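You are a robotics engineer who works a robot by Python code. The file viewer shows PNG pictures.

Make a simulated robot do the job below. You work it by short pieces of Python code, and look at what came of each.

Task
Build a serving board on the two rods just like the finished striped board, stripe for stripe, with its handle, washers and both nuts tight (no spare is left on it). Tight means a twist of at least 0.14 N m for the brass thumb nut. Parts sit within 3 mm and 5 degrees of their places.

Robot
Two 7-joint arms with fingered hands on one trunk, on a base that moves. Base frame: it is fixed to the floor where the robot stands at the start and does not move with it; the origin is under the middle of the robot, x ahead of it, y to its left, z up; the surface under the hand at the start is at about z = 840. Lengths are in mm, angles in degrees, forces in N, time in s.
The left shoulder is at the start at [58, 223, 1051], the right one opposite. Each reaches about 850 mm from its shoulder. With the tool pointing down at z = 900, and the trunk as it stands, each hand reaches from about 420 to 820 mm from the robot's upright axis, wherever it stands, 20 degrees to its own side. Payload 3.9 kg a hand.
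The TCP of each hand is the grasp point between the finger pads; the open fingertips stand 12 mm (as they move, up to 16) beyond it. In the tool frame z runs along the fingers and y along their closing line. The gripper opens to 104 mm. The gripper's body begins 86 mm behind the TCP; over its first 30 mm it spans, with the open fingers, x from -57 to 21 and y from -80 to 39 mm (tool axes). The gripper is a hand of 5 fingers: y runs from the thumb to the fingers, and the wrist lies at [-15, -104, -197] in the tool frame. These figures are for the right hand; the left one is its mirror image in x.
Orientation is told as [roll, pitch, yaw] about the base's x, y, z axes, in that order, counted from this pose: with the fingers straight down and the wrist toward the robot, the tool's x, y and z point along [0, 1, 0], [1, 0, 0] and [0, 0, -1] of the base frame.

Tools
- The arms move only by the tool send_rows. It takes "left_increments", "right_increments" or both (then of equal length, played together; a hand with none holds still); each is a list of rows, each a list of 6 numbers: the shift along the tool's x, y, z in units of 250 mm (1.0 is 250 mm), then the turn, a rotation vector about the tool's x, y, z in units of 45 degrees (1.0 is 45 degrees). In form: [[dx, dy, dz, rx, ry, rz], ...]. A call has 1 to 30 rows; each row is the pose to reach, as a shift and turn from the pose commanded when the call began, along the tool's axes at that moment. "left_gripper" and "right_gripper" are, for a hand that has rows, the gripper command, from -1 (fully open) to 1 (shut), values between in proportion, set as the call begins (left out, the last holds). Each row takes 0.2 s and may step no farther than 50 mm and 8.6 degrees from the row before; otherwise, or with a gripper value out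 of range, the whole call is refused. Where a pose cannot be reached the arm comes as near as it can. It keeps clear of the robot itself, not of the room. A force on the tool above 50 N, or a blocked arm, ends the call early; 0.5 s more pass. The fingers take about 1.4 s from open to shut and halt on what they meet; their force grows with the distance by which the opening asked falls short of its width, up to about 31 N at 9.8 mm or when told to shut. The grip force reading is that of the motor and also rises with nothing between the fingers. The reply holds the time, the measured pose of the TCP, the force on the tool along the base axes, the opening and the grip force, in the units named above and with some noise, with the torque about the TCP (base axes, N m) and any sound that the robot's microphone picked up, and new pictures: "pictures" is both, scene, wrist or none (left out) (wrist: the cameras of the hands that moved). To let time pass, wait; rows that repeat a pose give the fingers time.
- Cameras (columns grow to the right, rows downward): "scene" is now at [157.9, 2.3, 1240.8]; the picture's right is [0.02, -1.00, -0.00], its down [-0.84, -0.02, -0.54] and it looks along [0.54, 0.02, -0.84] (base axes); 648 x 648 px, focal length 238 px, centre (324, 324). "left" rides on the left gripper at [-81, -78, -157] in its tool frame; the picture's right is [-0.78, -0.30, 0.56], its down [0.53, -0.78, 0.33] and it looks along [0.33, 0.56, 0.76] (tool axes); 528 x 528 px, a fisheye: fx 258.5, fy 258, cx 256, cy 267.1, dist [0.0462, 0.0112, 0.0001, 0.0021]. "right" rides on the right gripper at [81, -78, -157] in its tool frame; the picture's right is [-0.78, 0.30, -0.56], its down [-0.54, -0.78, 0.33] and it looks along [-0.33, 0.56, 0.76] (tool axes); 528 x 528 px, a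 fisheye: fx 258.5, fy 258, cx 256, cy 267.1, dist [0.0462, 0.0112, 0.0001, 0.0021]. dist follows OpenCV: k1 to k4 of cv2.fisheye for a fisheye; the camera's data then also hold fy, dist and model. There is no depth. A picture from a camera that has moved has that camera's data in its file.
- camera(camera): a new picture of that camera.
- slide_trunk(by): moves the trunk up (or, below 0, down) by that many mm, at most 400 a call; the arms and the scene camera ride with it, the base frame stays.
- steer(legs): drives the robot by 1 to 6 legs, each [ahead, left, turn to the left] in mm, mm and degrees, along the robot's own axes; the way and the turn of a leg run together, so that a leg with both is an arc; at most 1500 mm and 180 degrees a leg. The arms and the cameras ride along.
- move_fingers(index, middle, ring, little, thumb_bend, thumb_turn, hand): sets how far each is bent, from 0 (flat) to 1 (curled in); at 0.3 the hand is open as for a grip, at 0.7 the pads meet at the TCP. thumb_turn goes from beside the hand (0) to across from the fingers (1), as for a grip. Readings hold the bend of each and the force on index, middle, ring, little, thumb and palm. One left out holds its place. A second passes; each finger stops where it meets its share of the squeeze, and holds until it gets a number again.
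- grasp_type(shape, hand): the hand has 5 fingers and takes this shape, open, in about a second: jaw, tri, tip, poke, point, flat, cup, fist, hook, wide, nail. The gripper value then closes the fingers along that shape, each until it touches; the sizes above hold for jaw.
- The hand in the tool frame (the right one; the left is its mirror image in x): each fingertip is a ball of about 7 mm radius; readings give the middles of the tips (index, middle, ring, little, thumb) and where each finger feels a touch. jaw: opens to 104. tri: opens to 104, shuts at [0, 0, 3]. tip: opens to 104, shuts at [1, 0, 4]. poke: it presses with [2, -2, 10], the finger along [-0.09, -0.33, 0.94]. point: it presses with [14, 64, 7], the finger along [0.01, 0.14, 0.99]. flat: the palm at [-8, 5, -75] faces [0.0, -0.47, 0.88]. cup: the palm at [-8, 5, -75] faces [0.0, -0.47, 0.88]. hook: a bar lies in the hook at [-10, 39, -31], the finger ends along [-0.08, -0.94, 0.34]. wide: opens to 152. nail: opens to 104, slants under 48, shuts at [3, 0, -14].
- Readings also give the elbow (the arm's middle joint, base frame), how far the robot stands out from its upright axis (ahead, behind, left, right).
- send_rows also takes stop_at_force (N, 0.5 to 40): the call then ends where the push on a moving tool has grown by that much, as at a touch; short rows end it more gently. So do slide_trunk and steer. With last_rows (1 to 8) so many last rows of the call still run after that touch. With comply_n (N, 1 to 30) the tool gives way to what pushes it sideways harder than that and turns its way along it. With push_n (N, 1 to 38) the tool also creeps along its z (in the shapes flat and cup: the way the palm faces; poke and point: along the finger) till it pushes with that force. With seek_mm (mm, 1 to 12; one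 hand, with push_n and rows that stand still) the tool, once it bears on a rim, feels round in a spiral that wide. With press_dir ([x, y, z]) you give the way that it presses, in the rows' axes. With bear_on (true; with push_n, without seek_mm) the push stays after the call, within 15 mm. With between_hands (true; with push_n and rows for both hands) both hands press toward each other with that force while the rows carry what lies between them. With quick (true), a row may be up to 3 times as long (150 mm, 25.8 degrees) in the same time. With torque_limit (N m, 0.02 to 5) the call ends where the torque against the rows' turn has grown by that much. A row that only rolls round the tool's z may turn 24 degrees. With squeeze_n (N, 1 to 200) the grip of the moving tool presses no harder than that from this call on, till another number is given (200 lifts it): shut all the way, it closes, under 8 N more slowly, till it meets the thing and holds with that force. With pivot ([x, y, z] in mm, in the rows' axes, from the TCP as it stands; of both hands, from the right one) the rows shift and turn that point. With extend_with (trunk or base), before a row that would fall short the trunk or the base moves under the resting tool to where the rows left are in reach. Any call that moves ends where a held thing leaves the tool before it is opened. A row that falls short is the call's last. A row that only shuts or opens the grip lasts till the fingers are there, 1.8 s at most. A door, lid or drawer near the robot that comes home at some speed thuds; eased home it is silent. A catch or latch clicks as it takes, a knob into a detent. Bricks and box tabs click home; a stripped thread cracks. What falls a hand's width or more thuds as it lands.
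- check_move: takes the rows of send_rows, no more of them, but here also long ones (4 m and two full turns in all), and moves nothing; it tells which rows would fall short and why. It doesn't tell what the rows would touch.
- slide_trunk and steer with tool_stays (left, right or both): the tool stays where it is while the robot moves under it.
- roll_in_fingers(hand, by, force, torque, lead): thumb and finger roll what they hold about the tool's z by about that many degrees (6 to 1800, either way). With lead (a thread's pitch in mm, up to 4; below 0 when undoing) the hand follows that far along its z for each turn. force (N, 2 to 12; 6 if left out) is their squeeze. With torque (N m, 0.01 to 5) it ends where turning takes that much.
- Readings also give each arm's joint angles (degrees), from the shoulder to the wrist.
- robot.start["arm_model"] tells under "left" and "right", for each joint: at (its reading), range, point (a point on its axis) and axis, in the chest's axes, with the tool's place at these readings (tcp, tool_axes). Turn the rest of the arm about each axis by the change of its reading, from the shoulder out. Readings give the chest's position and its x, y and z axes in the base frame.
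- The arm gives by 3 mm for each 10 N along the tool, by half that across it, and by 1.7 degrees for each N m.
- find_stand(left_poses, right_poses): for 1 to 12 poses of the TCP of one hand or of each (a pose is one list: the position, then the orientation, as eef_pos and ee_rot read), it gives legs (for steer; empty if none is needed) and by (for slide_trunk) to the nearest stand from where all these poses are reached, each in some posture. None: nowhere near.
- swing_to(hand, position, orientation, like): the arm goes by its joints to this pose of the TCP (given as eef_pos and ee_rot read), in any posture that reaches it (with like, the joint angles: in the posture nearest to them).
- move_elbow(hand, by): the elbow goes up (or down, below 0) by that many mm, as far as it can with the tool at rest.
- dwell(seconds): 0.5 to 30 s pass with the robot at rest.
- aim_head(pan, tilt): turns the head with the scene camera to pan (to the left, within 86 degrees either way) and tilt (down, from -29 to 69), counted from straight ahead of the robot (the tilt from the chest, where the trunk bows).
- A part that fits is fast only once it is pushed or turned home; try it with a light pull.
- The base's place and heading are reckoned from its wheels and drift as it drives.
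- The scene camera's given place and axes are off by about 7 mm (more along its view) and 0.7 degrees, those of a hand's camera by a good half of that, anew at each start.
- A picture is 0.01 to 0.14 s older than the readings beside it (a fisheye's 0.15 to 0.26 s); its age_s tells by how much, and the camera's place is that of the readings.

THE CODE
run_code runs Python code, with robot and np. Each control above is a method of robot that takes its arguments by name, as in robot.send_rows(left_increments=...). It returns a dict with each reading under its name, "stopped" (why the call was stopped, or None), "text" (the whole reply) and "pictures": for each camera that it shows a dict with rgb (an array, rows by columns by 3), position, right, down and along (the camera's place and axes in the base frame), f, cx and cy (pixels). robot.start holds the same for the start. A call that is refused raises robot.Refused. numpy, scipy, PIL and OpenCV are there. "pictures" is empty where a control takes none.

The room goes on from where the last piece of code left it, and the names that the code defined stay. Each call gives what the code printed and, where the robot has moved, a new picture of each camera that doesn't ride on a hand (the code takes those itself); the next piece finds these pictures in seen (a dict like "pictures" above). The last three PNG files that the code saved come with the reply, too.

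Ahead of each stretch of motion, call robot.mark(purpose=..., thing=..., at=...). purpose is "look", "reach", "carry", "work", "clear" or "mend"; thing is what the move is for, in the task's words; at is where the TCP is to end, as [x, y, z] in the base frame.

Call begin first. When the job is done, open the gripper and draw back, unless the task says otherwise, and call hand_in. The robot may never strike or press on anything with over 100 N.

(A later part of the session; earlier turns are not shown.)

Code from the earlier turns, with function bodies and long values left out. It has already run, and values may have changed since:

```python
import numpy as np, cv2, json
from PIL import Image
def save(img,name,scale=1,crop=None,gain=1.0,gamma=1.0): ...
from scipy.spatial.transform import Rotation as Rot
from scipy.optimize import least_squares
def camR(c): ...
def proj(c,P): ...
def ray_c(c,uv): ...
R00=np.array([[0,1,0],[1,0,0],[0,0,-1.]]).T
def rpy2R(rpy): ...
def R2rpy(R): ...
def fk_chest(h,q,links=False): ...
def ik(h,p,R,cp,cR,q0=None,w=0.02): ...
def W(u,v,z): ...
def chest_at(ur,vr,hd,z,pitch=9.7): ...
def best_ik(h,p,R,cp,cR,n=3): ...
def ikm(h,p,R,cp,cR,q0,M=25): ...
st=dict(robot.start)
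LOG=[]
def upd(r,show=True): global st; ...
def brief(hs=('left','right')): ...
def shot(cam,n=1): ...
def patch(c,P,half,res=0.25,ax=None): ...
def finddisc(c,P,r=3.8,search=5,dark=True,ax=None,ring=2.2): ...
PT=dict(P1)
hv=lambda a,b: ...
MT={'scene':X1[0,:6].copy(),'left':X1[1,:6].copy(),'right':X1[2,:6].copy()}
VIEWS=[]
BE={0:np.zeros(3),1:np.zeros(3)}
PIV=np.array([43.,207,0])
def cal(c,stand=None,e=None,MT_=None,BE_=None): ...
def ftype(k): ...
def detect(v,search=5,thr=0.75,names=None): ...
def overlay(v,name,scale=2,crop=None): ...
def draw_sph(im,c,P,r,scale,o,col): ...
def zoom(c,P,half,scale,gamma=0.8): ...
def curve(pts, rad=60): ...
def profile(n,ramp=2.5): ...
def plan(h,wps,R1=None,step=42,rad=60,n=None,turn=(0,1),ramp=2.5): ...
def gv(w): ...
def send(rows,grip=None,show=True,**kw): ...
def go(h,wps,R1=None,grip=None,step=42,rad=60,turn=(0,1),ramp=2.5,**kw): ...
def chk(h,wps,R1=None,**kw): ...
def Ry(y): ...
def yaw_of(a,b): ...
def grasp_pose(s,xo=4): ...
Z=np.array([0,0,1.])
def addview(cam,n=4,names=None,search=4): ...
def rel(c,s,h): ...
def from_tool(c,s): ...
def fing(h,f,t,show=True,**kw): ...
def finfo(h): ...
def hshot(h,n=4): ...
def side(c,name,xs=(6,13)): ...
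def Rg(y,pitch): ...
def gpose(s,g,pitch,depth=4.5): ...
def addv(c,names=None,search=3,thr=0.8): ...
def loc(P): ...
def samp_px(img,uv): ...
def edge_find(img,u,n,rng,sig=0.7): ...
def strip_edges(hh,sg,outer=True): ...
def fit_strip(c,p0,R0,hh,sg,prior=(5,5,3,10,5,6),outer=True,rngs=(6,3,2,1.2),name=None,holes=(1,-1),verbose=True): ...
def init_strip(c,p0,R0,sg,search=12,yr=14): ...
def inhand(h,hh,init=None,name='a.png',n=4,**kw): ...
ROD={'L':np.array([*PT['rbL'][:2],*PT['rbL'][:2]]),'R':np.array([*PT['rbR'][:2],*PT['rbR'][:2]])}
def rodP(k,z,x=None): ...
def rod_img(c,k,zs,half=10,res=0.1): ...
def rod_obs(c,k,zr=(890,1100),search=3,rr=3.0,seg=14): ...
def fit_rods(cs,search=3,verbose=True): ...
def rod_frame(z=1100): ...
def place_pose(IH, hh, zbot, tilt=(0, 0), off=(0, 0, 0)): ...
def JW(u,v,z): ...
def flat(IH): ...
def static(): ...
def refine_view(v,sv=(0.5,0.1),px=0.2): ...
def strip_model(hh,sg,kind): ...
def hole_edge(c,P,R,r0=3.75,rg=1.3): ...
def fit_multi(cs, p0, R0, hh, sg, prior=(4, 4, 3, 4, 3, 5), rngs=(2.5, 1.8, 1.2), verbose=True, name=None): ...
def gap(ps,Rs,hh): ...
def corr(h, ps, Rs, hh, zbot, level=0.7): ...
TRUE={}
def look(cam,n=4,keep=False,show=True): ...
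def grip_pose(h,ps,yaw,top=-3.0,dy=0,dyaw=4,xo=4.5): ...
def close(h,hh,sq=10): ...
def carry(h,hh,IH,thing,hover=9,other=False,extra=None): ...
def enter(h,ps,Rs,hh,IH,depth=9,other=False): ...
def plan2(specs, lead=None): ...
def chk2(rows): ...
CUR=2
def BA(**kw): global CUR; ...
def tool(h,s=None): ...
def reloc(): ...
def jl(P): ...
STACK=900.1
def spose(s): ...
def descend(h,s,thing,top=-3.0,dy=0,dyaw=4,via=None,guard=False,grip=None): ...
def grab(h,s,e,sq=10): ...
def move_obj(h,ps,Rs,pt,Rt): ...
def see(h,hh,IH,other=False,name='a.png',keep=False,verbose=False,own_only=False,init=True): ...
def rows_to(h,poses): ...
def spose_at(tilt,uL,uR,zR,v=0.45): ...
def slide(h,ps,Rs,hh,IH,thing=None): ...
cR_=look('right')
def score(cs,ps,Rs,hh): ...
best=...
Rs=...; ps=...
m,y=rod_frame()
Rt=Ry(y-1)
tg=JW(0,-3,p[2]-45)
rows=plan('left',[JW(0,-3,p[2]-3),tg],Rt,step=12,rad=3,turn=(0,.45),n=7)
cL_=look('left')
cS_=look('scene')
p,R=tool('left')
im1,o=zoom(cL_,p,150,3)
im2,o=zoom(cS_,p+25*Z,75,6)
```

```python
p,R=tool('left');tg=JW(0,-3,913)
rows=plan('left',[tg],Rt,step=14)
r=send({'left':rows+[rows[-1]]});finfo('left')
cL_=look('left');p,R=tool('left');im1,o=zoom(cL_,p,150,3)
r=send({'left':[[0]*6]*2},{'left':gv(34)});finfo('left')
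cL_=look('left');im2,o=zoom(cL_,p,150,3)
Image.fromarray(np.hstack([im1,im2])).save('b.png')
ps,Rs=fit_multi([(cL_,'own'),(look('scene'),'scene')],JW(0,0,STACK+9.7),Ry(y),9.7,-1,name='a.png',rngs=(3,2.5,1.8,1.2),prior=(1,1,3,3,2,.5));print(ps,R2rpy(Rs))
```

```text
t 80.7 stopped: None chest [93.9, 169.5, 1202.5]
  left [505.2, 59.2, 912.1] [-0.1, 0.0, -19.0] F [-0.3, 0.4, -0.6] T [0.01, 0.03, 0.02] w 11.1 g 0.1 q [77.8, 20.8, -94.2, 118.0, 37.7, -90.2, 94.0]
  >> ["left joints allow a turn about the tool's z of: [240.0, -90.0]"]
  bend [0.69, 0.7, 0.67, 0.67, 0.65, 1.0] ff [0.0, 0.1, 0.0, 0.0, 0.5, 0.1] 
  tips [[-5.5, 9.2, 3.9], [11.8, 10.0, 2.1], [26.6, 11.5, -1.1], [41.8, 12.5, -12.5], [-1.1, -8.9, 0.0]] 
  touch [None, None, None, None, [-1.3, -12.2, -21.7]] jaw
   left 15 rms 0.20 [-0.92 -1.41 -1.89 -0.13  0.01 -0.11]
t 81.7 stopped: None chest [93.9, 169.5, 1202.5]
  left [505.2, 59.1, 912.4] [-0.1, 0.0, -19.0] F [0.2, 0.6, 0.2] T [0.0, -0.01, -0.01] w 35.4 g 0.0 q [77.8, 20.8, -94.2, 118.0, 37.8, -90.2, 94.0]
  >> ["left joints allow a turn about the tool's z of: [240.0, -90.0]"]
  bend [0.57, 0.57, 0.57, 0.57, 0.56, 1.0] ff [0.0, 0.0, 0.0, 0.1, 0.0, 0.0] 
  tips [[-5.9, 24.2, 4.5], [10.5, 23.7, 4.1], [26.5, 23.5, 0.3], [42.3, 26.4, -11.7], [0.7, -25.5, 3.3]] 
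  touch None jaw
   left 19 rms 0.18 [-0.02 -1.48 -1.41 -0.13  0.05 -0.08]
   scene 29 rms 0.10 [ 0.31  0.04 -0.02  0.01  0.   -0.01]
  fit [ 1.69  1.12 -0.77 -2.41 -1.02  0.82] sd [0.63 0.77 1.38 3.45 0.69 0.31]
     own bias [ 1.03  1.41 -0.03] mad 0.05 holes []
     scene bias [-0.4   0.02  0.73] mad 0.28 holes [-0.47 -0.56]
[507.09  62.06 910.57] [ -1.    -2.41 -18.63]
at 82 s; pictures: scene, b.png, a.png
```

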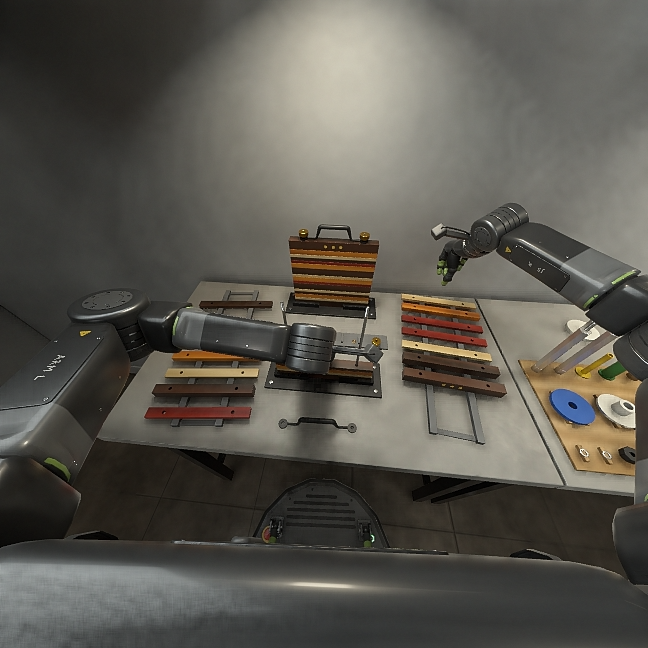

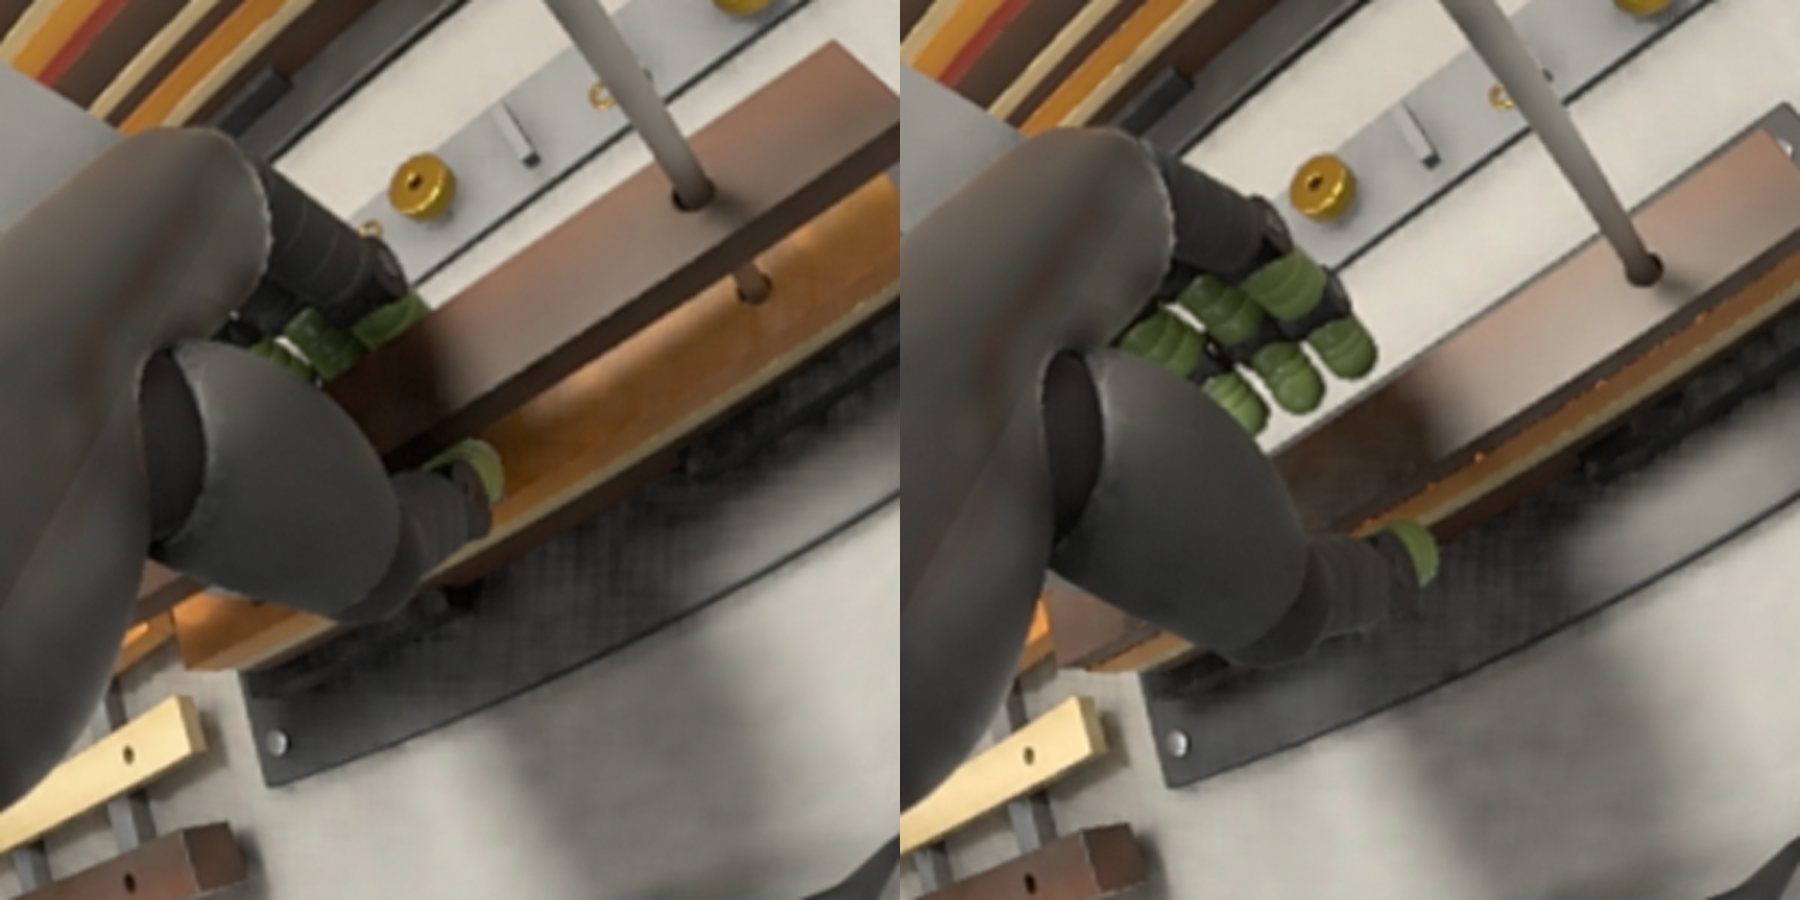

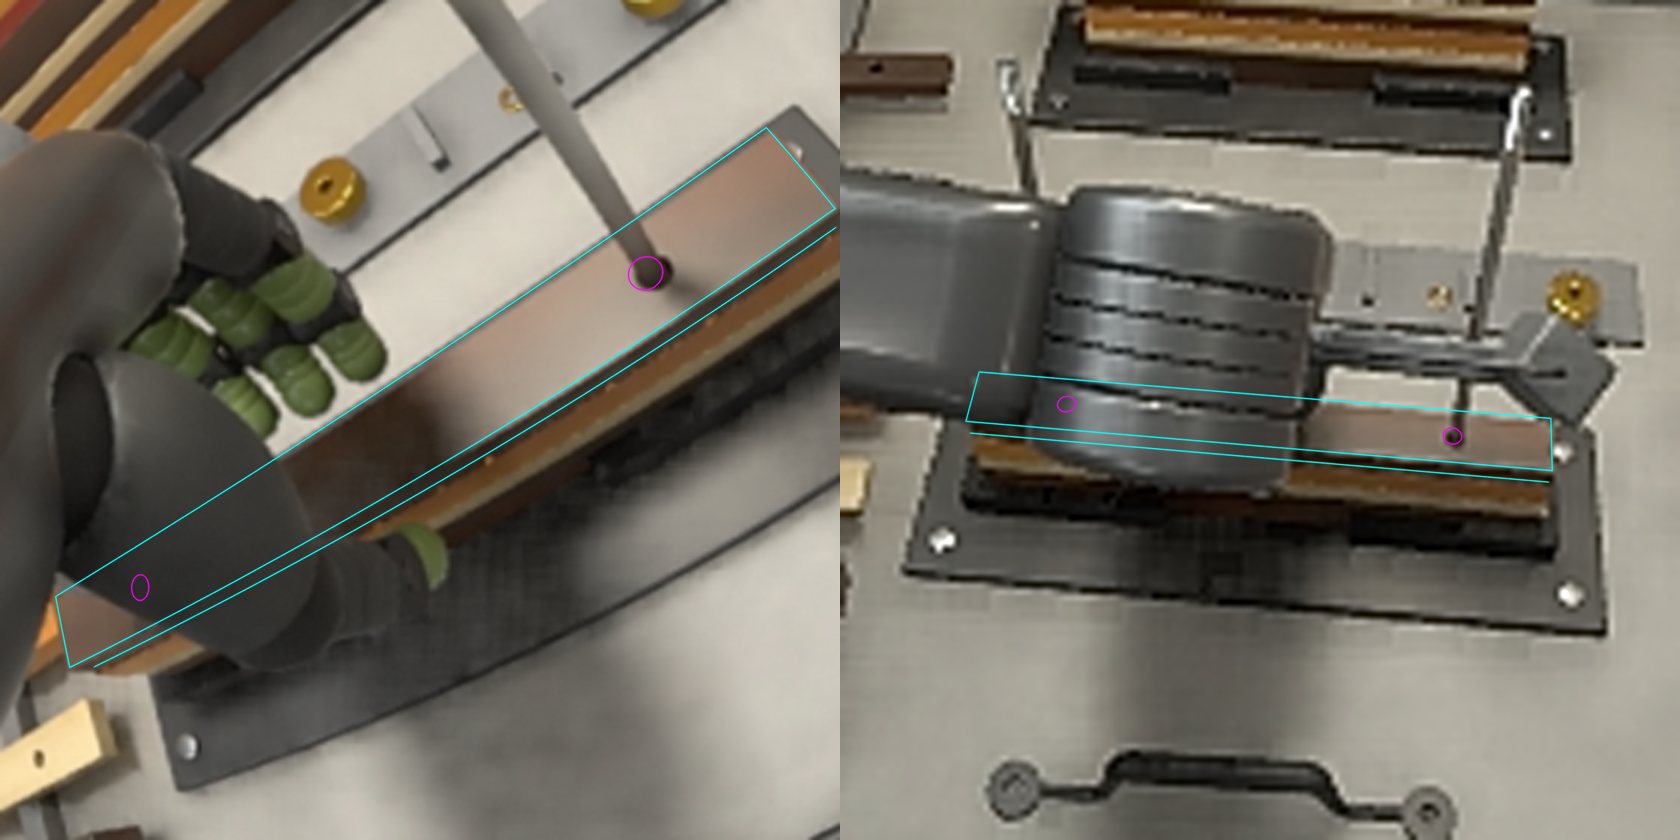

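```python
STACK=909.8
def exit_path(h,s,zend=None):
    # from the stack to above strip s (or to a point)
    sg=1 if h=='right' else -1;p,R=tool(h)
    if isinstance(s,str):
        ps,y=spose(s);tg,Rt=grip_pose(h,ps,y);tg=tg+(zend or 60)*Z
    else: tg,Rt=s
    if p[2]<1030:
        z=max(p[2]+45,965);wps=[p+32*Z,JW(-88,-sg*5,z),JW(-88,-sg*190,z+10),tg+30*Z,tg];rad=[22,50,80,30]
    else:
        wps=[np.r_[p[:2],1150],JW(0,-sg*170,1150),tg+50*Z,tg];rad=[28,80,45]
    return dict(wps=wps,R1=Rt,rad=rad,turn=(.3,.9),step=40)
ps9,y9=spose('R9');tg,Rt=grip_pose('right',ps9,y9,top=-2.2,dyaw=3)
look('right',show=False)
rows=plan2({'left':exit_path('left','L5',70),'right':dict(wps=[tg+60*Z,tg+26*Z],R1=Rt,rad=30,turn=(0,.8))})
rows={h:r+[r[-1]]*2 for h,r in rows.items()}
print(len(rows['left']),chk2(rows)[:200])
robot.mark(purpose='reach',thing='cream strip (stripe 4)',at=tg.round(1).tolist())
r=send(rows,{'left':gv(32)})
cS_,cL_,cR_=look('scene',6,keep=True),look('left',6,keep=True),look('right',6,keep=True)
save(np.hstack([cL_['rgb'],cR_['rgb']]),'a.png',1.7)
```

```text
17 left hand would fall short: row 6, 7, 8, 9 (row 6: joint 4 at its end (1 is at the shoulder); short by 7.0 mm and 0.0 degrees; another posture of the arm reaches the last pose; with extend_with the ro
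t 84.0 stopped: None chest [95.2, 169.0, 1200.9]
  left [447.2, 167.0, 968.0] [0.2, 0.0, -18.2] F [0.7, 0.0, 0.3] T [0.01, -0.03, 0.01] w 30.7 g 0.0 q [81.1, 36.4, -89.7, 144.1, 43.9, -100.8, 98.7]
  right [678.7, -345.8, 954.4] [0.0, 0.0, -21.8] F [-0.2, 1.0, 0.5] T [0.01, 0.0, 0.0] w 30.8 g 0.1 q [83.4, 42.0, -84.1, 59.7, -113.5, 54.7, -148.9]
  >> ['left hand out of reach, approached as far as the arm can: row 6 (row 6: joint 4 at its end (1 is at the shoulder); short by 10.0 mm and 0.0 degrees)', "left joints allow a turn about the tool's z of: [0.0, -60.0]", "right joints allow a turn about the tool's z of: [70.0, -10.0]"]
   scene 26 rms 0.12 [ 0.26  0.02  0.04  0.   -0.01 -0.01]
   left 18 rms 0.14 [-0.19 -0.78 -0.3   0.04  0.02  0.08]
   right 8 rms 0.12 [ 0.62  0.03  0.68 -0.01  0.03  0.03]
at 84 s; pictures: scene, a.png
```

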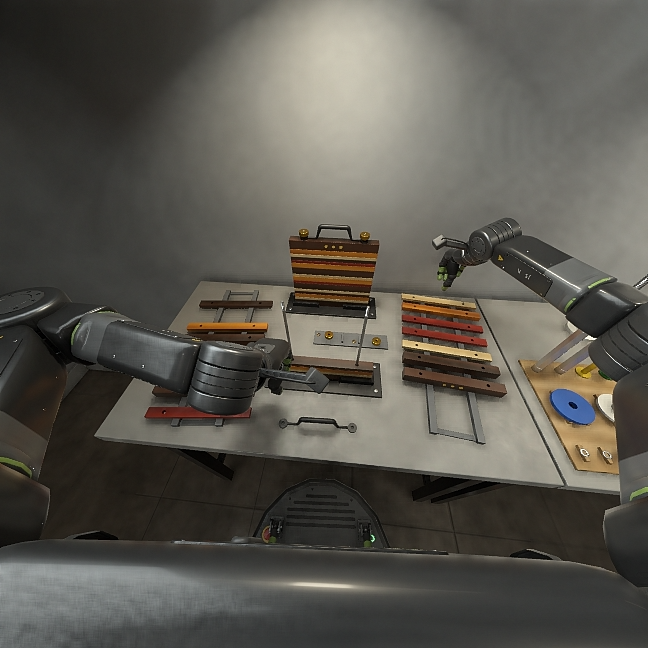

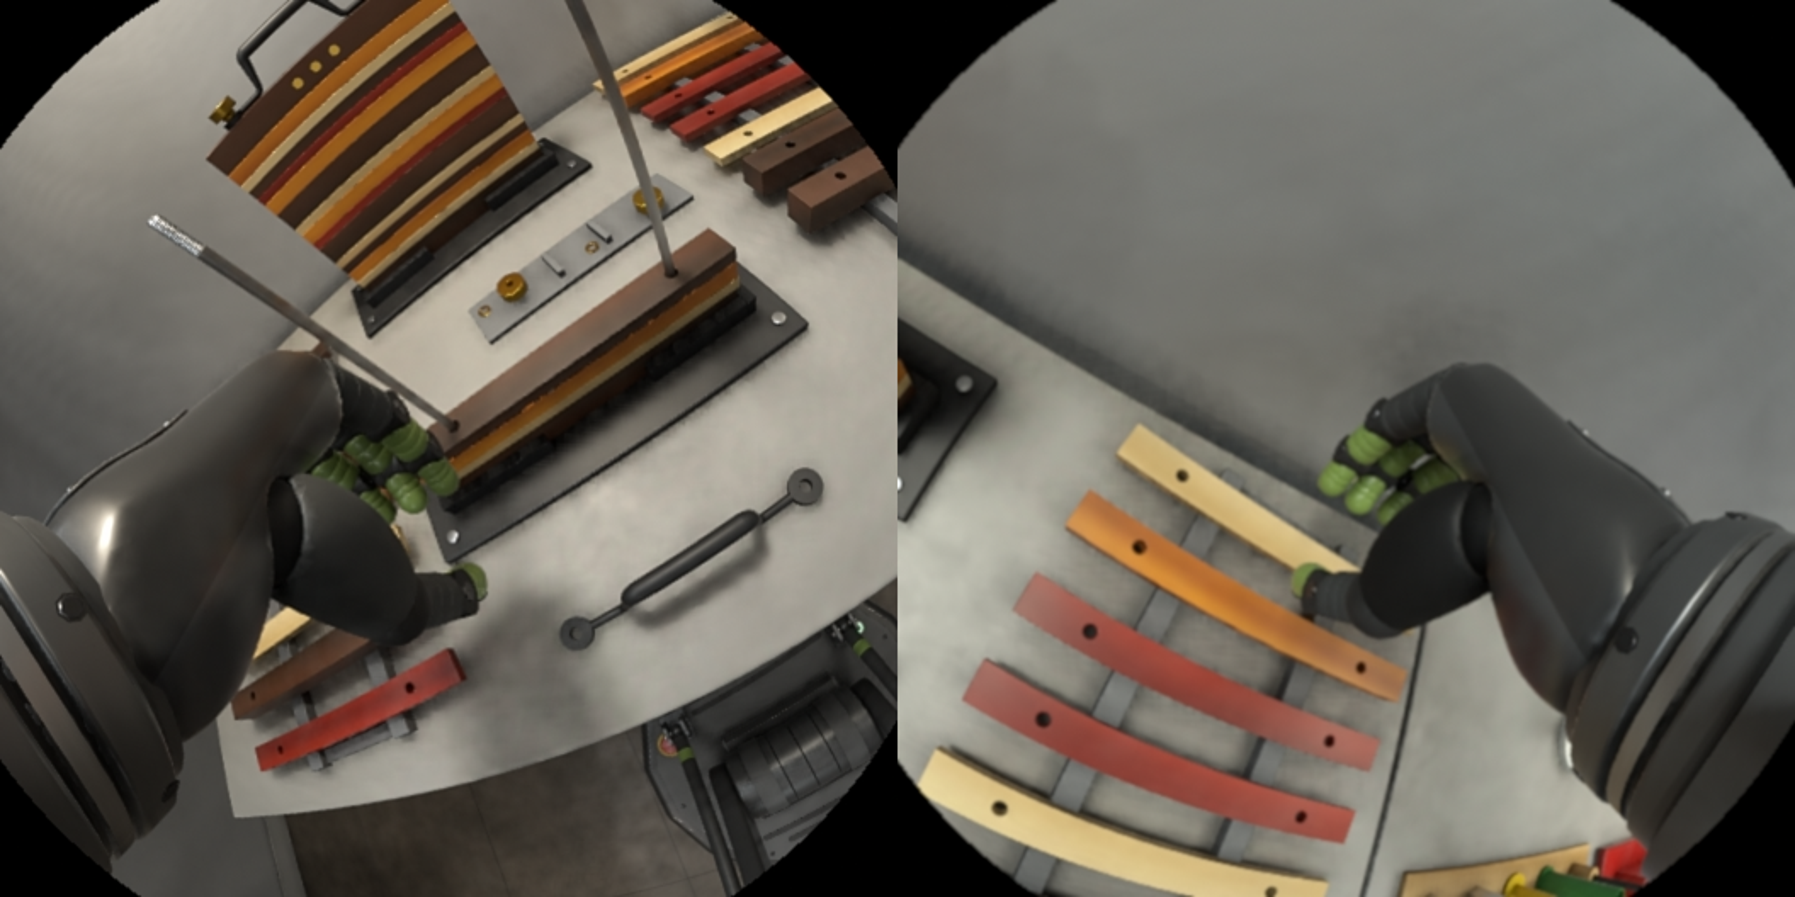

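```python
def send_ok(rows,grip=None,**kw):
    t=chk2(rows)
    if not t.startswith('every'): raise RuntimeError('not sent: '+t[:300])
    return send(rows,grip,**kw)
psL,yL=spose('L5');tgL,RtL=grip_pose('left',psL,yL);tgL=tgL+70*Z
for wp in ([JW(-78,122,962),JW(-25,200,958)],[JW(-74,120,950),JW(-20,200,950)]):
    rows=plan2({'left':dict(wps=wp+[tgL],R1=RtL,rad=[20,60],step=32,turn=(.3,1)),'right':dict(wps=[tg+45*Z,tg+26*Z],R1=Rt,rad=20,turn=(0,.8))})
    rows={h:r+[r[-1]]*2 for h,r in rows.items()};t=chk2(rows);print(t[:200])
    if t.startswith('every'): break
r=send_ok(rows)
cS_,cL_,cR_=look('scene',6,keep=True),look('left',6,keep=True),look('right',6,keep=True)
save(np.hstack([cL_['rgb'],cR_['rgb']]),'a.png',1.7)
```

```text
left hand would fall short: row 2 (row 2: joint 4 at its end (1 is at the shoulder); short by 11.0 mm and 0.0 degrees; another posture of the arm reaches the last pose; with extend_with the robot look
every row is in reach
left fingertips at the last pose, as now bent (base frame): [[689.0, 308.0, 940.0], [694.0, 324.0, 940.0], [700.0, 339.0, 944.0], [705.0, 353.0, 956.0], [647.0, 327.0, 941.0]]
ri
t 87.4 stopped: None chest [95.2, 169.1, 1202.3]
  left [670.8, 319.0, 943.6] [0.2, 0.1, -16.6] F [-0.3, -0.5, -0.5] T [-0.04, 0.0, -0.03] w 30.7 g 0.1 q [81.8, 64.7, -89.7, 110.9, 53.8, -59.1, 54.0]
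  right [690.5, -371.5, 886.4] [0.0, 0.2, -21.3] F [0.6, 0.7, 1.0] T [0.01, -0.01, -0.01] w 30.8 g 0.1 q [77.2, 36.1, -83.1, 43.9, -109.2, 45.5, -159.5]
  >> ["left joints allow a turn about the tool's z of: [190.0, -140.0]", "right joints allow a turn about the tool's z of: [60.0, 0.0]"]
   scene 35 rms 0.10 [ 0.27  0.1   0.03  0.01  0.   -0.02]
   left 12 rms 0.14 [-0.5   1.06  0.55 -0.    0.01  0.01]
   right 6 rms 0.20 [ 0.64 -1.37 -1.23 -0.02 -0.02  0.04]
at 87 s; pictures: scene, a.png
```

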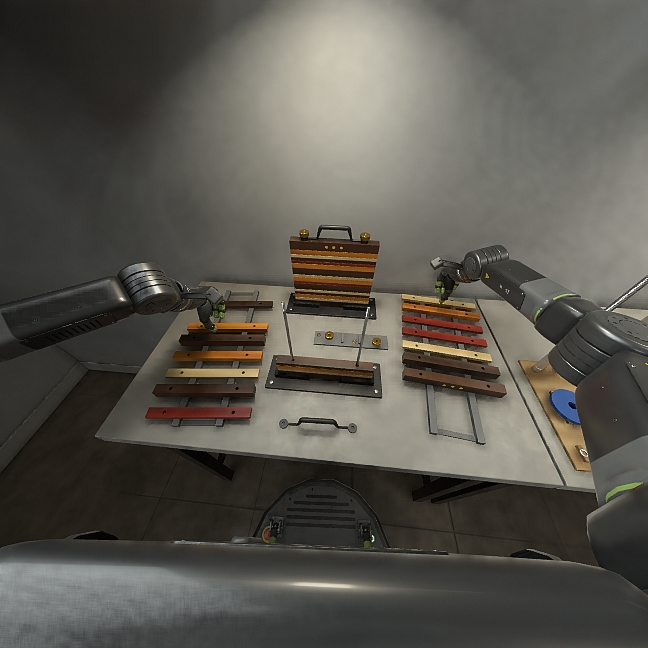

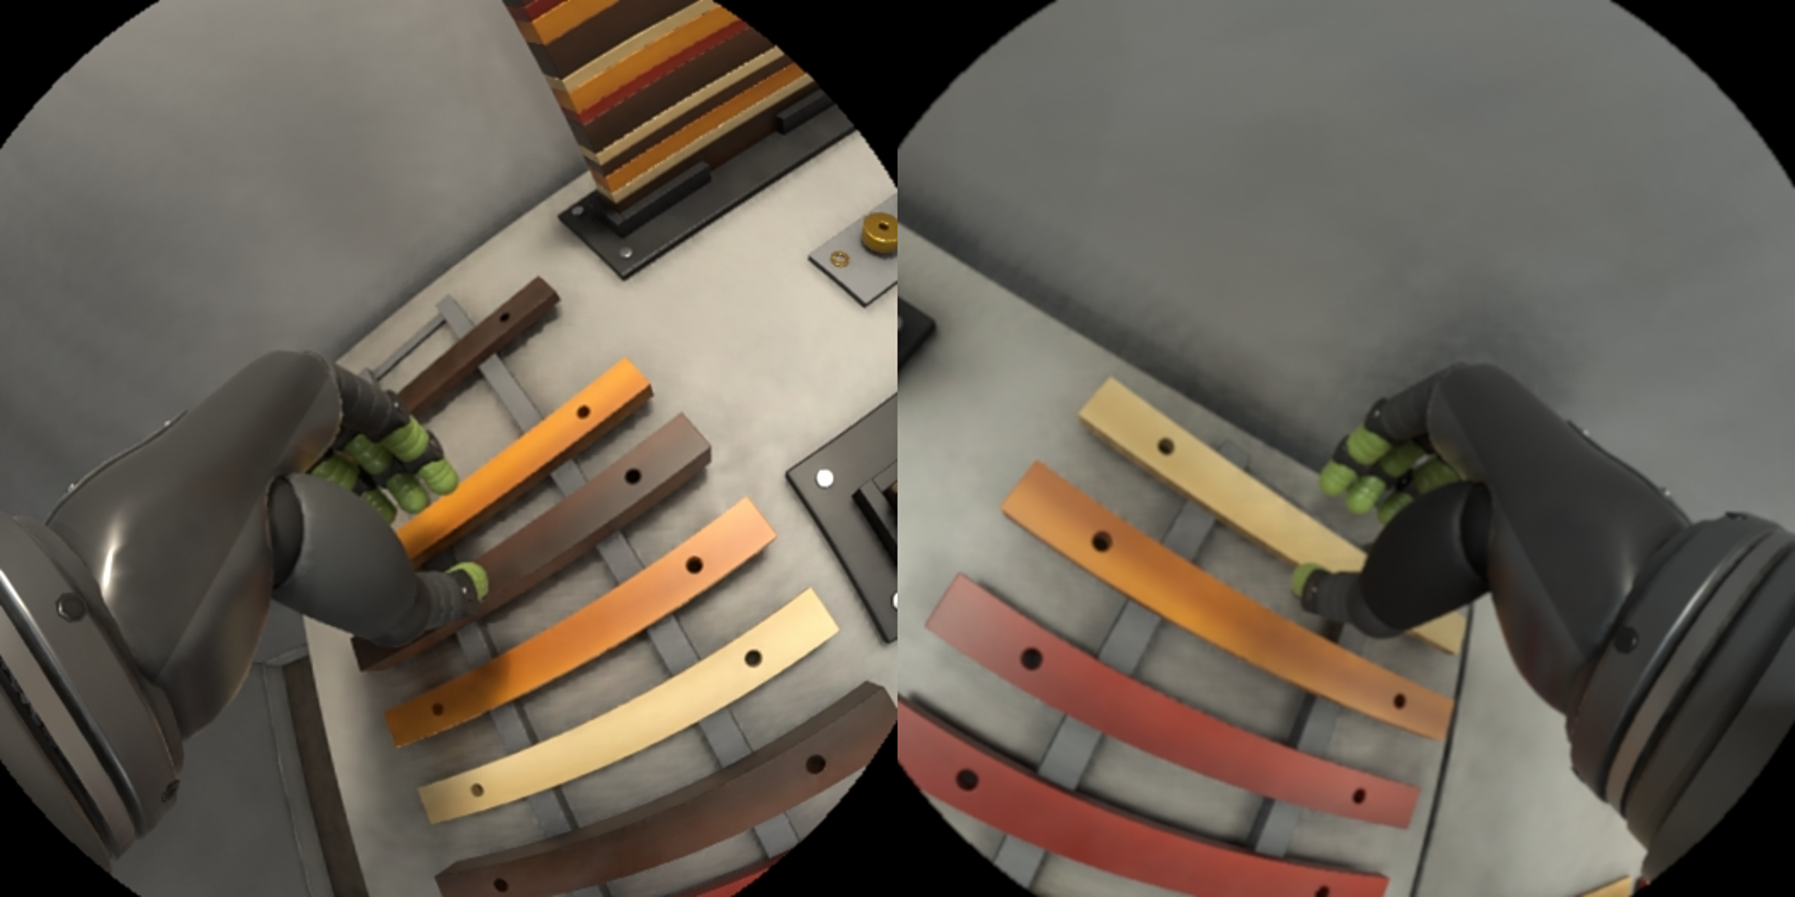

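```python
z_before=PT['R3a'][2];old={k:PT[k].copy() for k in('sFL','sNR','R9a','L5b','d2')}
BA(sv=(1.0,0.1),fixD=160,verbose=False);print(MT,BE);print({k:PT[k]-v for k,v in old.items()})
allc=[cal(v['c'],v['stand'],v['e']) for v in VIEWS]
print([(v['c']['cam'][0],v['e'][:3].round(1).tolist()) for v in VIEWS[-12:]])
fit_rods(allc,1.5);fit_rods(allc,1.0);print(rod_frame(),np.linalg.norm(ROD['L'][2:]-ROD['R'][2:]))
for i,c in enumerate(allc):
    if i>=12:
        s=''
        for k in 'LR':
            o=rod_obs(c,k,search=1.5)
            if len(o)>5: s+=f' {k} {len(o)} {np.median([q[5] for q in o]):.2f}'
        if s: print(i,c['cam'],s)
c=allc[-5];im1,o=zoom(c,rodP('L',1095)[0],30,14)
for z in (1108.3,):
    a=np.linspace(0,2*np.pi,30);Q=rodP('L',z)+np.c_[3*np.cos(a),3*np.sin(a),0*a];cv2.polylines(im1,[np.round(((proj(c,Q)-o)*14-.5)*16).astype(np.int32)],False,(255,0,255),1,cv2.LINE_AA,4)
Image.fromarray(im1).save('a.png')
```

```text
{'scene': array([11.02, -4.03, -8.25,  0.26, -0.04, -0.52]), 'left': array([-2.86,  2.87, 11.52,  0.32, -0.07,  0.14]), 'right': array([ 3.52,  1.41,  0.43,  0.04, -0.59,  0.23])} {0: array([-0.07,  1.18, -0.39]), 1: array([0., 0., 0.]), 2: array([-0.83,  0.61, -0.16])}
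{'sFL': array([-0.42, -0.21,  0.01]), 'sNR': array([-0.62,  0.03, -0.01]), 'R9a': array([-0.72, -0.31, -0.37]), 'L5b': array([-0.34, -0.28, -0.04]), 'd2': array([-0.53, -0.28, -0.24])}
[('s', [0.0, -0.2, 0.0]), ('s', [0.1, -0.0, 0.0]), ('l', [0.7, 0.4, 0.7]), ('r', [-0.0, -0.2, -0.6]), ('l', [-0.3, -0.7, -0.7]), ('s', [0.4, -0.0, 0.0]), ('s', [0.2, 0.1, 0.0]), ('l', [-0.2, -0.2, -0.3]), ('r', [0.4, 0.3, 0.7]), ('s', [0.1, 0.2, 0.0]), ('l', [-0.4, 1.2, 0.6]), ('r', [0.4, -1.0, -1.2])]
L [529.84 136.82 529.55 137.03] 295 mad 0.56 [0.21 0.08 0.23 0.08]
R [480.61 -15.11 480.42 -15.18] 315 mad 0.65 [0.11 0.11 0.16 0.13]
L [529.84 136.79 529.59 137.03] 280 mad 0.52 [0.21 0.08 0.21 0.08]
R [480.58 -15.11 480.37 -15.13] 306 mad 0.63 [0.11 0.1  0.15 0.13]
(array([ 504.98,   60.95, 1100.  ]), np.float64(-17.925804534765664)) 159.92515749358842
14 right  L 15 -0.10 R 13 0.20
15 scene  L 13 0.10 R 15 0.20
16 left  L 15 -0.20 R 7 0.20
17 right  L 11 0.20
18 scene  L 15 0.20 R 10 0.05
19 right  L 15 0.40 R 12 0.15
20 scene  L 13 0.20 R 15 0.40
21 scene  L 15 -0.50 R 15 -0.40
24 left  L 11 -0.10 R 15 -0.40
25 scene  L 14 -0.40 R 15 -0.20
26 scene  L 13 -0.10 R 15 -0.10
27 left  L 15 -0.20 R 11 -0.10
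29 scene  L 15 -0.20 R 15 -0.20
at 87 s; pictures: a.png
```

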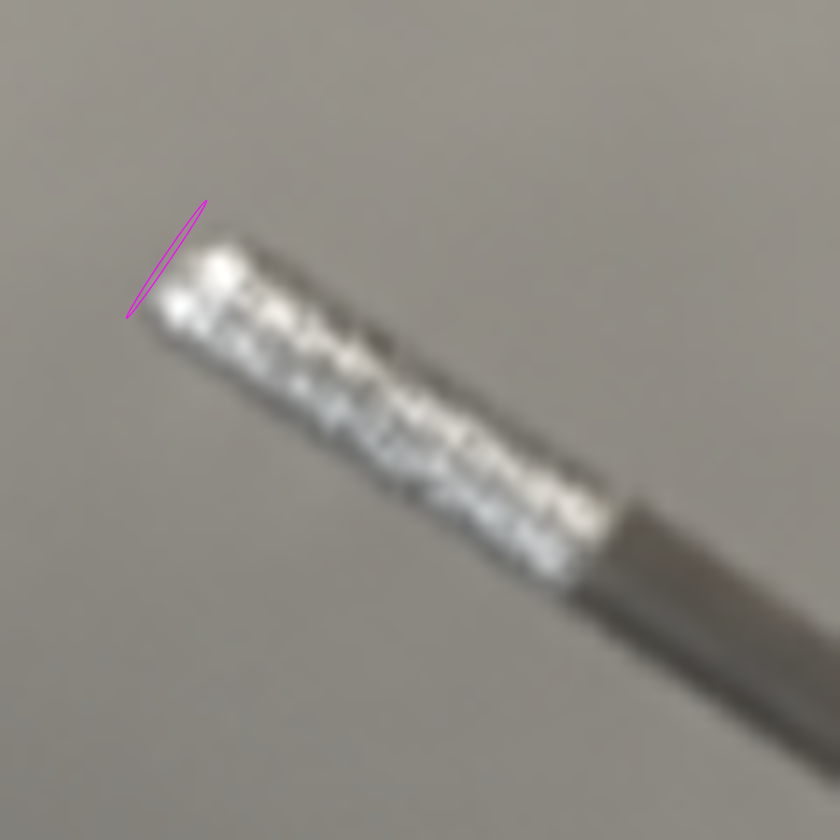

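```python
ZT=1108.0
def look(cam,n=4,keep=False,show=True,rods=True):
    c=shot(cam,n)
    if cam!='scene': c=from_tool(c,st)
    sv=(1.1,0.1) if cam!='scene' else (0.5,0.08)
    v=dict(c=c,stand=CUR,obs={},e=np.zeros(6));detect(v,3.5,0.8,static());refine_view(v,sv=sv)
    c2=cal(c,CUR,v['e']);nr=0
    if rods and len(v['obs'])>=3:
        ob=[(k,o) for k in 'LR' for o in rod_obs(c2,k,zr=(max(STACK+25,900),1085),search=1.3,seg=12)];nr=len(ob)
        if nr>=4:
            ks=list(v['obs']);P=np.array([PT[k] for k in ks]);uv=np.array([v['obs'][k] for k in ks])
            rc=np.array([ray_c(c,o[0]) for k,o in ob]);RP=np.array([rodP(k,o[1])[0] for k,o in ob]);sg=np.array([o[3]/900 for k,o in ob])
            def f(e):
                cc=cal(c,CUR,e);nn=np.cross(rc@camR(cc).T,Z);nn/=np.linalg.norm(nn,axis=1)[:,None]
                return np.r_[((proj(cc,P)-uv)/0.22).ravel(),((RP-cc['position'])*nn).sum(1)/sg,e/([sv[0]]*3+[sv[1]]*3)]
            v['e']=least_squares(f,v['e'],loss='cauchy',f_scale=1.5).x;c2=cal(c,CUR,v['e'])
    if keep: VIEWS.append(v)
    if show: print('  ',cam,len(v['obs']),'rms %.2f'%v.get('rms',0),'rod',nr,v['e'])
    if cam!='scene':
        c0=cal(c,CUR);dR=camR(c2)@camR(c0).T;p,R=c['tool']
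        p0,R0=(lambda b,Rz:(Rz@(p-PIV)+PIV+[b[0],b[1],0],Rz@R))(BE[CUR],Rot.from_euler('z',BE[CUR][2],degrees=True).as_matrix())
        TRUE[cam]=(len(LOG),c2['position']+dR@(p0-c0['position']),dR@R0);c2['tool']=TRUE[cam][1:]
    return c2
e,tg,Rt=descend('right','R9','cream strip (stripe 4)',top=-2.2,dyaw=3,guard=True)
if not st['stopped'] and abs(e[2])<1.6 and abs(e[1])<3 and abs(st['right_wrist_force'][2])<1.8: ps,Rs,IH=grab('right','R9',e)
```

```text
t 89.3 stopped: None chest [95.2, 169.1, 1202.3]
  right [692.9, -370.7, 858.5] [0.0, 0.2, -21.3] F [-0.2, -0.5, -0.1] T [0.01, -0.01, 0.01] w 30.8 g 0.0 q [74.6, 33.5, -82.8, 39.1, -108.2, 42.2, -161.8]
  >> ["right joints allow a turn about the tool's z of: [50.0, 0.0]"]
  bend [0.57, 0.57, 0.58, 0.58, 0.58, 1.0] ff [0.1, 0.0, 0.0, 0.0, 0.0, 0.1] 
  tips [[5.7, 23.9, 3.8], [-11.1, 22.4, 3.9], [-27.5, 23.8, -0.1], [-42.9, 24.9, -11.8], [0.1, -24.2, 2.9]] 
  touch None jaw
   right 5 rms 0.11 rod 0 [ 0.78  0.67  0.26 -0.02  0.    0.01]
  off target (x,y,z tool) [-1.05 -0.25  1.93] [ 0.21 -0.   -0.03]
at 89 s; pictures: scene
```

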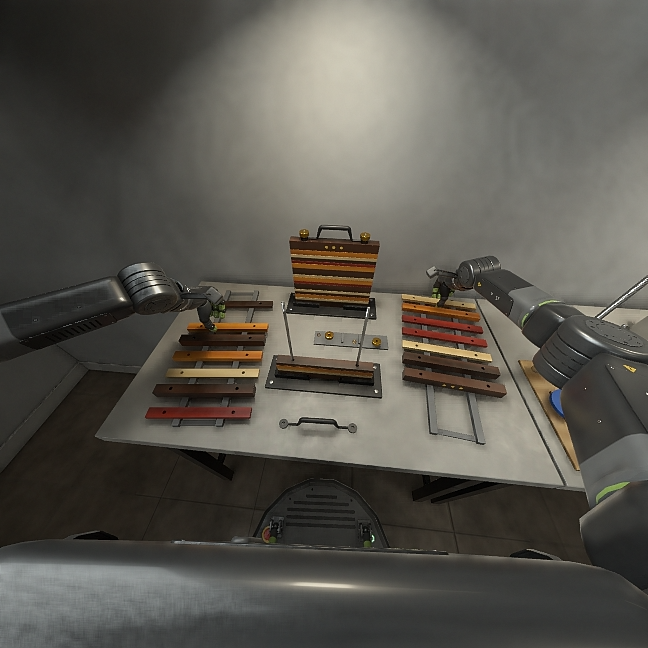

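```python
def trim(h,e,Rt):
    d=np.array([0,-e[1] if abs(e[1])>1.5 else 0,-e[2]]);p,R=tool(h)
    send({h:[np.r_[d/250,0,0,0].tolist()]},show=False)
trim('right',e,Rt)
ps,Rs,IH=grab('right','R9',e,sq=12)
```

```text
t 91.2 stopped: None chest [95.2, 169.1, 1202.3]
  right [692.5, -372.9, 861.3] [-0.1, 0.2, -21.3] F [-0.5, 0.1, 0.3] T [-0.01, -0.01, 0.02] w 19.4 g 11.7 q [74.8, 33.6, -82.8, 39.1, -108.2, 42.4, -161.9]
  >> ["right joints allow a turn about the tool's z of: [50.0, 0.0]"]
  bend [0.62, 0.64, 0.65, 0.68, 0.62, 1.0] ff [6.9, 2.4, 2.2, 0.1, 11.7, 0.0] 
  tips [[5.5, 17.0, 3.4], [-10.6, 15.7, 3.9], [-28.2, 12.8, 0.7], [-42.9, 13.2, -11.6], [1.3, -18.2, 3.0]] 
  touch [[7.2, 11.9, 3.7], [-10.8, 10.0, 3.9], [-27.3, 8.0, 1.5], None, [-0.7, -12.5, 4.0]] jaw
   right 4 rms 0.08 rod 0 [-0.59 -0.07  0.5   0.01 -0.03  0.09]
no init cannot unpack non-iterable NoneType object
  strip [ 689.07 -376.05  861.98] [  0.04  -0.45 -25.74] gap(v,u,z) L,R [-359.84  320.62 -255.57 -358.42  298.86 -255.68] 
  in hand [-2.64 -0.34 -1.44] [-0.63  0.05  4.23]
at 91 s; pictures: scene, a.png
```

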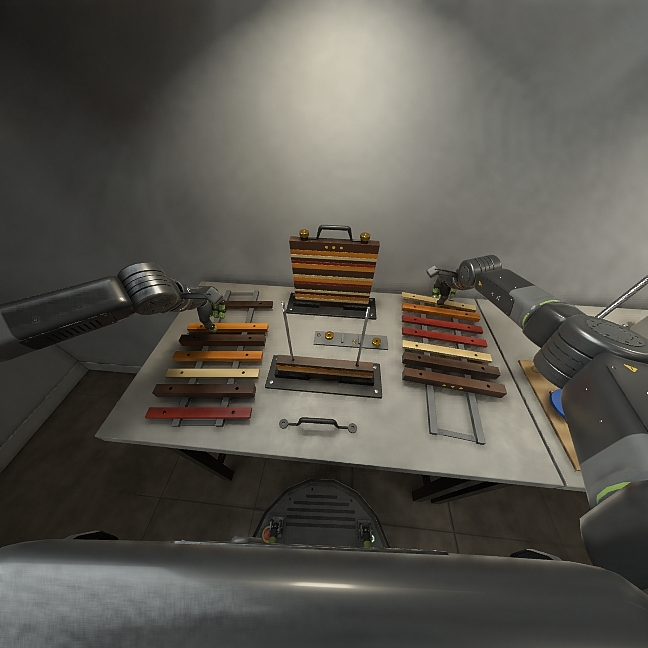

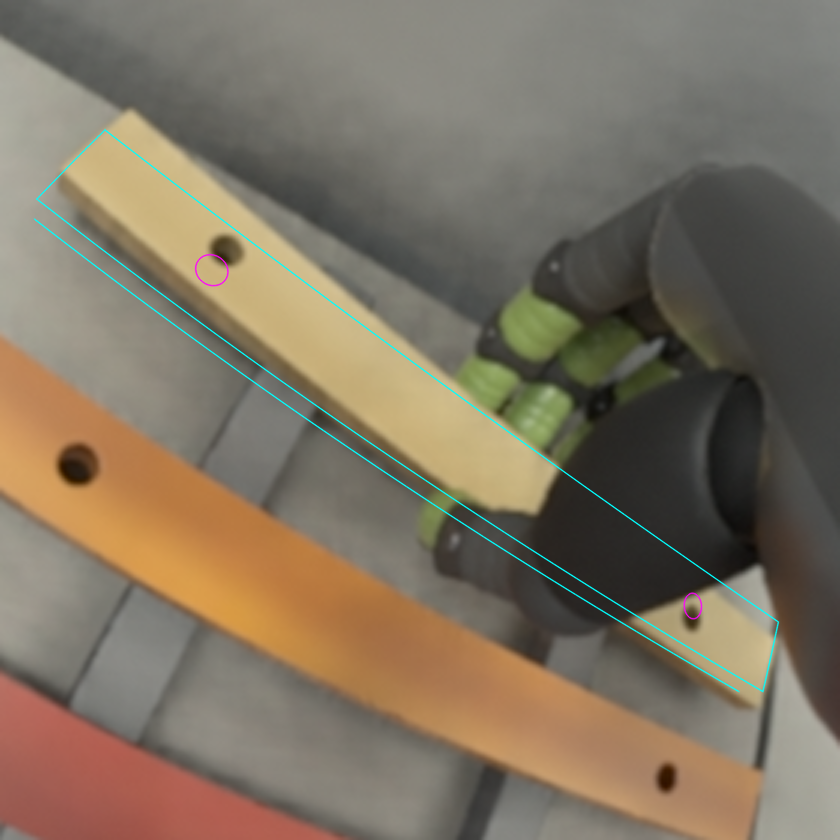

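```python
_init=init_strip
def init_strip(c,p0,R0,sg,search=12,yr=14): return _init(c,p0,R0,sg,max(search,13),max(yr,12))
ps,Rs,IH=see('right',9.7,(np.array([-2.7,0,-1.5]),Rot.from_euler('z',8,degrees=True).as_matrix()),own_only=True,name='b.png')
def carry(h,hh,IH,thing,hover=7,other=False):
    sg=1 if h=='right' else -1
    p,R=tool(h);tg,Rt=place_pose(flat(IH),hh,ZT+hover)
    m,y=rod_frame();q=Ry(y).T@(p-m);v0,u0=q[0],q[1]
    zc=tg[2]+26
    wps=[p+90*Z,JW(max(u0*0.55,10),-sg*max(abs(v0)*0.8,245),zc+4),np.r_[tg[:2],zc-4],tg]
    rows=plan(h,wps,Rt,rad=[70,110,22],turn=(.15,.85),step=38)
    robot.mark(purpose='carry',thing=thing,at=place_pose(flat(IH),hh,STACK)[0].round(1).tolist())
    r=send_ok({h:rows+[rows[-1]]*3});finfo(h)
    return see(h,hh,IH,other,verbose=True)
ps,Rs,IH=carry('right',9.7,IH,'cream strip (stripe 4)')
```

```text
right 4 rms 0.08 rod 0 [-0.59 -0.07  0.5   0.01 -0.03  0.09]
  strip [ 690.   -376.34  862.92] [ -0.07  -0.03 -29.33] gap(v,u,z) L,R [-360.68  326.46 -254.88 -357.58  294.81 -254.68] 
  in hand [-2.57  0.63 -2.39] [-0.2  -0.04  7.82]
t 96.7 stopped: None chest [94.7, 172.3, 1203.5]
  right [503.2, 64.5, 1122.0] [-0.1, -0.2, -10.0] F [0.9, -0.5, -0.2] T [-0.01, -0.01, -0.01] w 18.6 g 11.9 q [104.9, 21.6, -80.8, 117.6, -109.6, 97.3, -91.1]
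  >> ["right joints allow a turn about the tool's z of: [310.0, -60.0]"]
  bend [0.63, 0.64, 0.65, 0.68, 0.62, 1.0] ff [6.2, 2.7, 2.4, 0.1, 11.3, 0.0] 
  tips [[6.4, 16.1, 3.6], [-10.0, 15.0, 3.4], [-26.7, 13.6, -0.3], [-42.2, 11.5, -11.8], [-0.3, -18.0, 3.2]] 
  touch [[6.4, 11.8, 4.8], [-10.4, 9.3, 4.3], [-27.3, 8.6, -0.1], None, [-0.8, -13.2, 3.8]] jaw
   right 21 rms 0.08 rod 22 [ 0.06  0.33  0.13  0.1  -0.02 -0.15]
   scene 26 rms 0.10 rod 24 [ 0.3  -0.04  0.07  0.01 -0.01 -0.01]
  fit [-0.03  0.11 -0.22 -0.55 -0.53  0.18] sd [0.12 0.26 0.38 1.24 0.15 0.1 ]
     own bias [ 0.01 -0.83 -0.01] mad 0.05 holes [ 0.1  -0.03]
     scene bias [-0.03 -0.35 -0.03] mad 0.16 holes [-0.45 -0.01 -0.32 -0.1 ]
  strip [ 501.74   61.07 1124.53] [ -0.68  -0.98 -15.98] gap(v,u,z) L,R [-1.01 -5.64  5.88 -0.97 -0.24  7.79] 
  in hand [-2.61  0.14 -2.61] [-0.72 -0.6   6.  ]
at 97 s; pictures: scene, b.png, a.png
```

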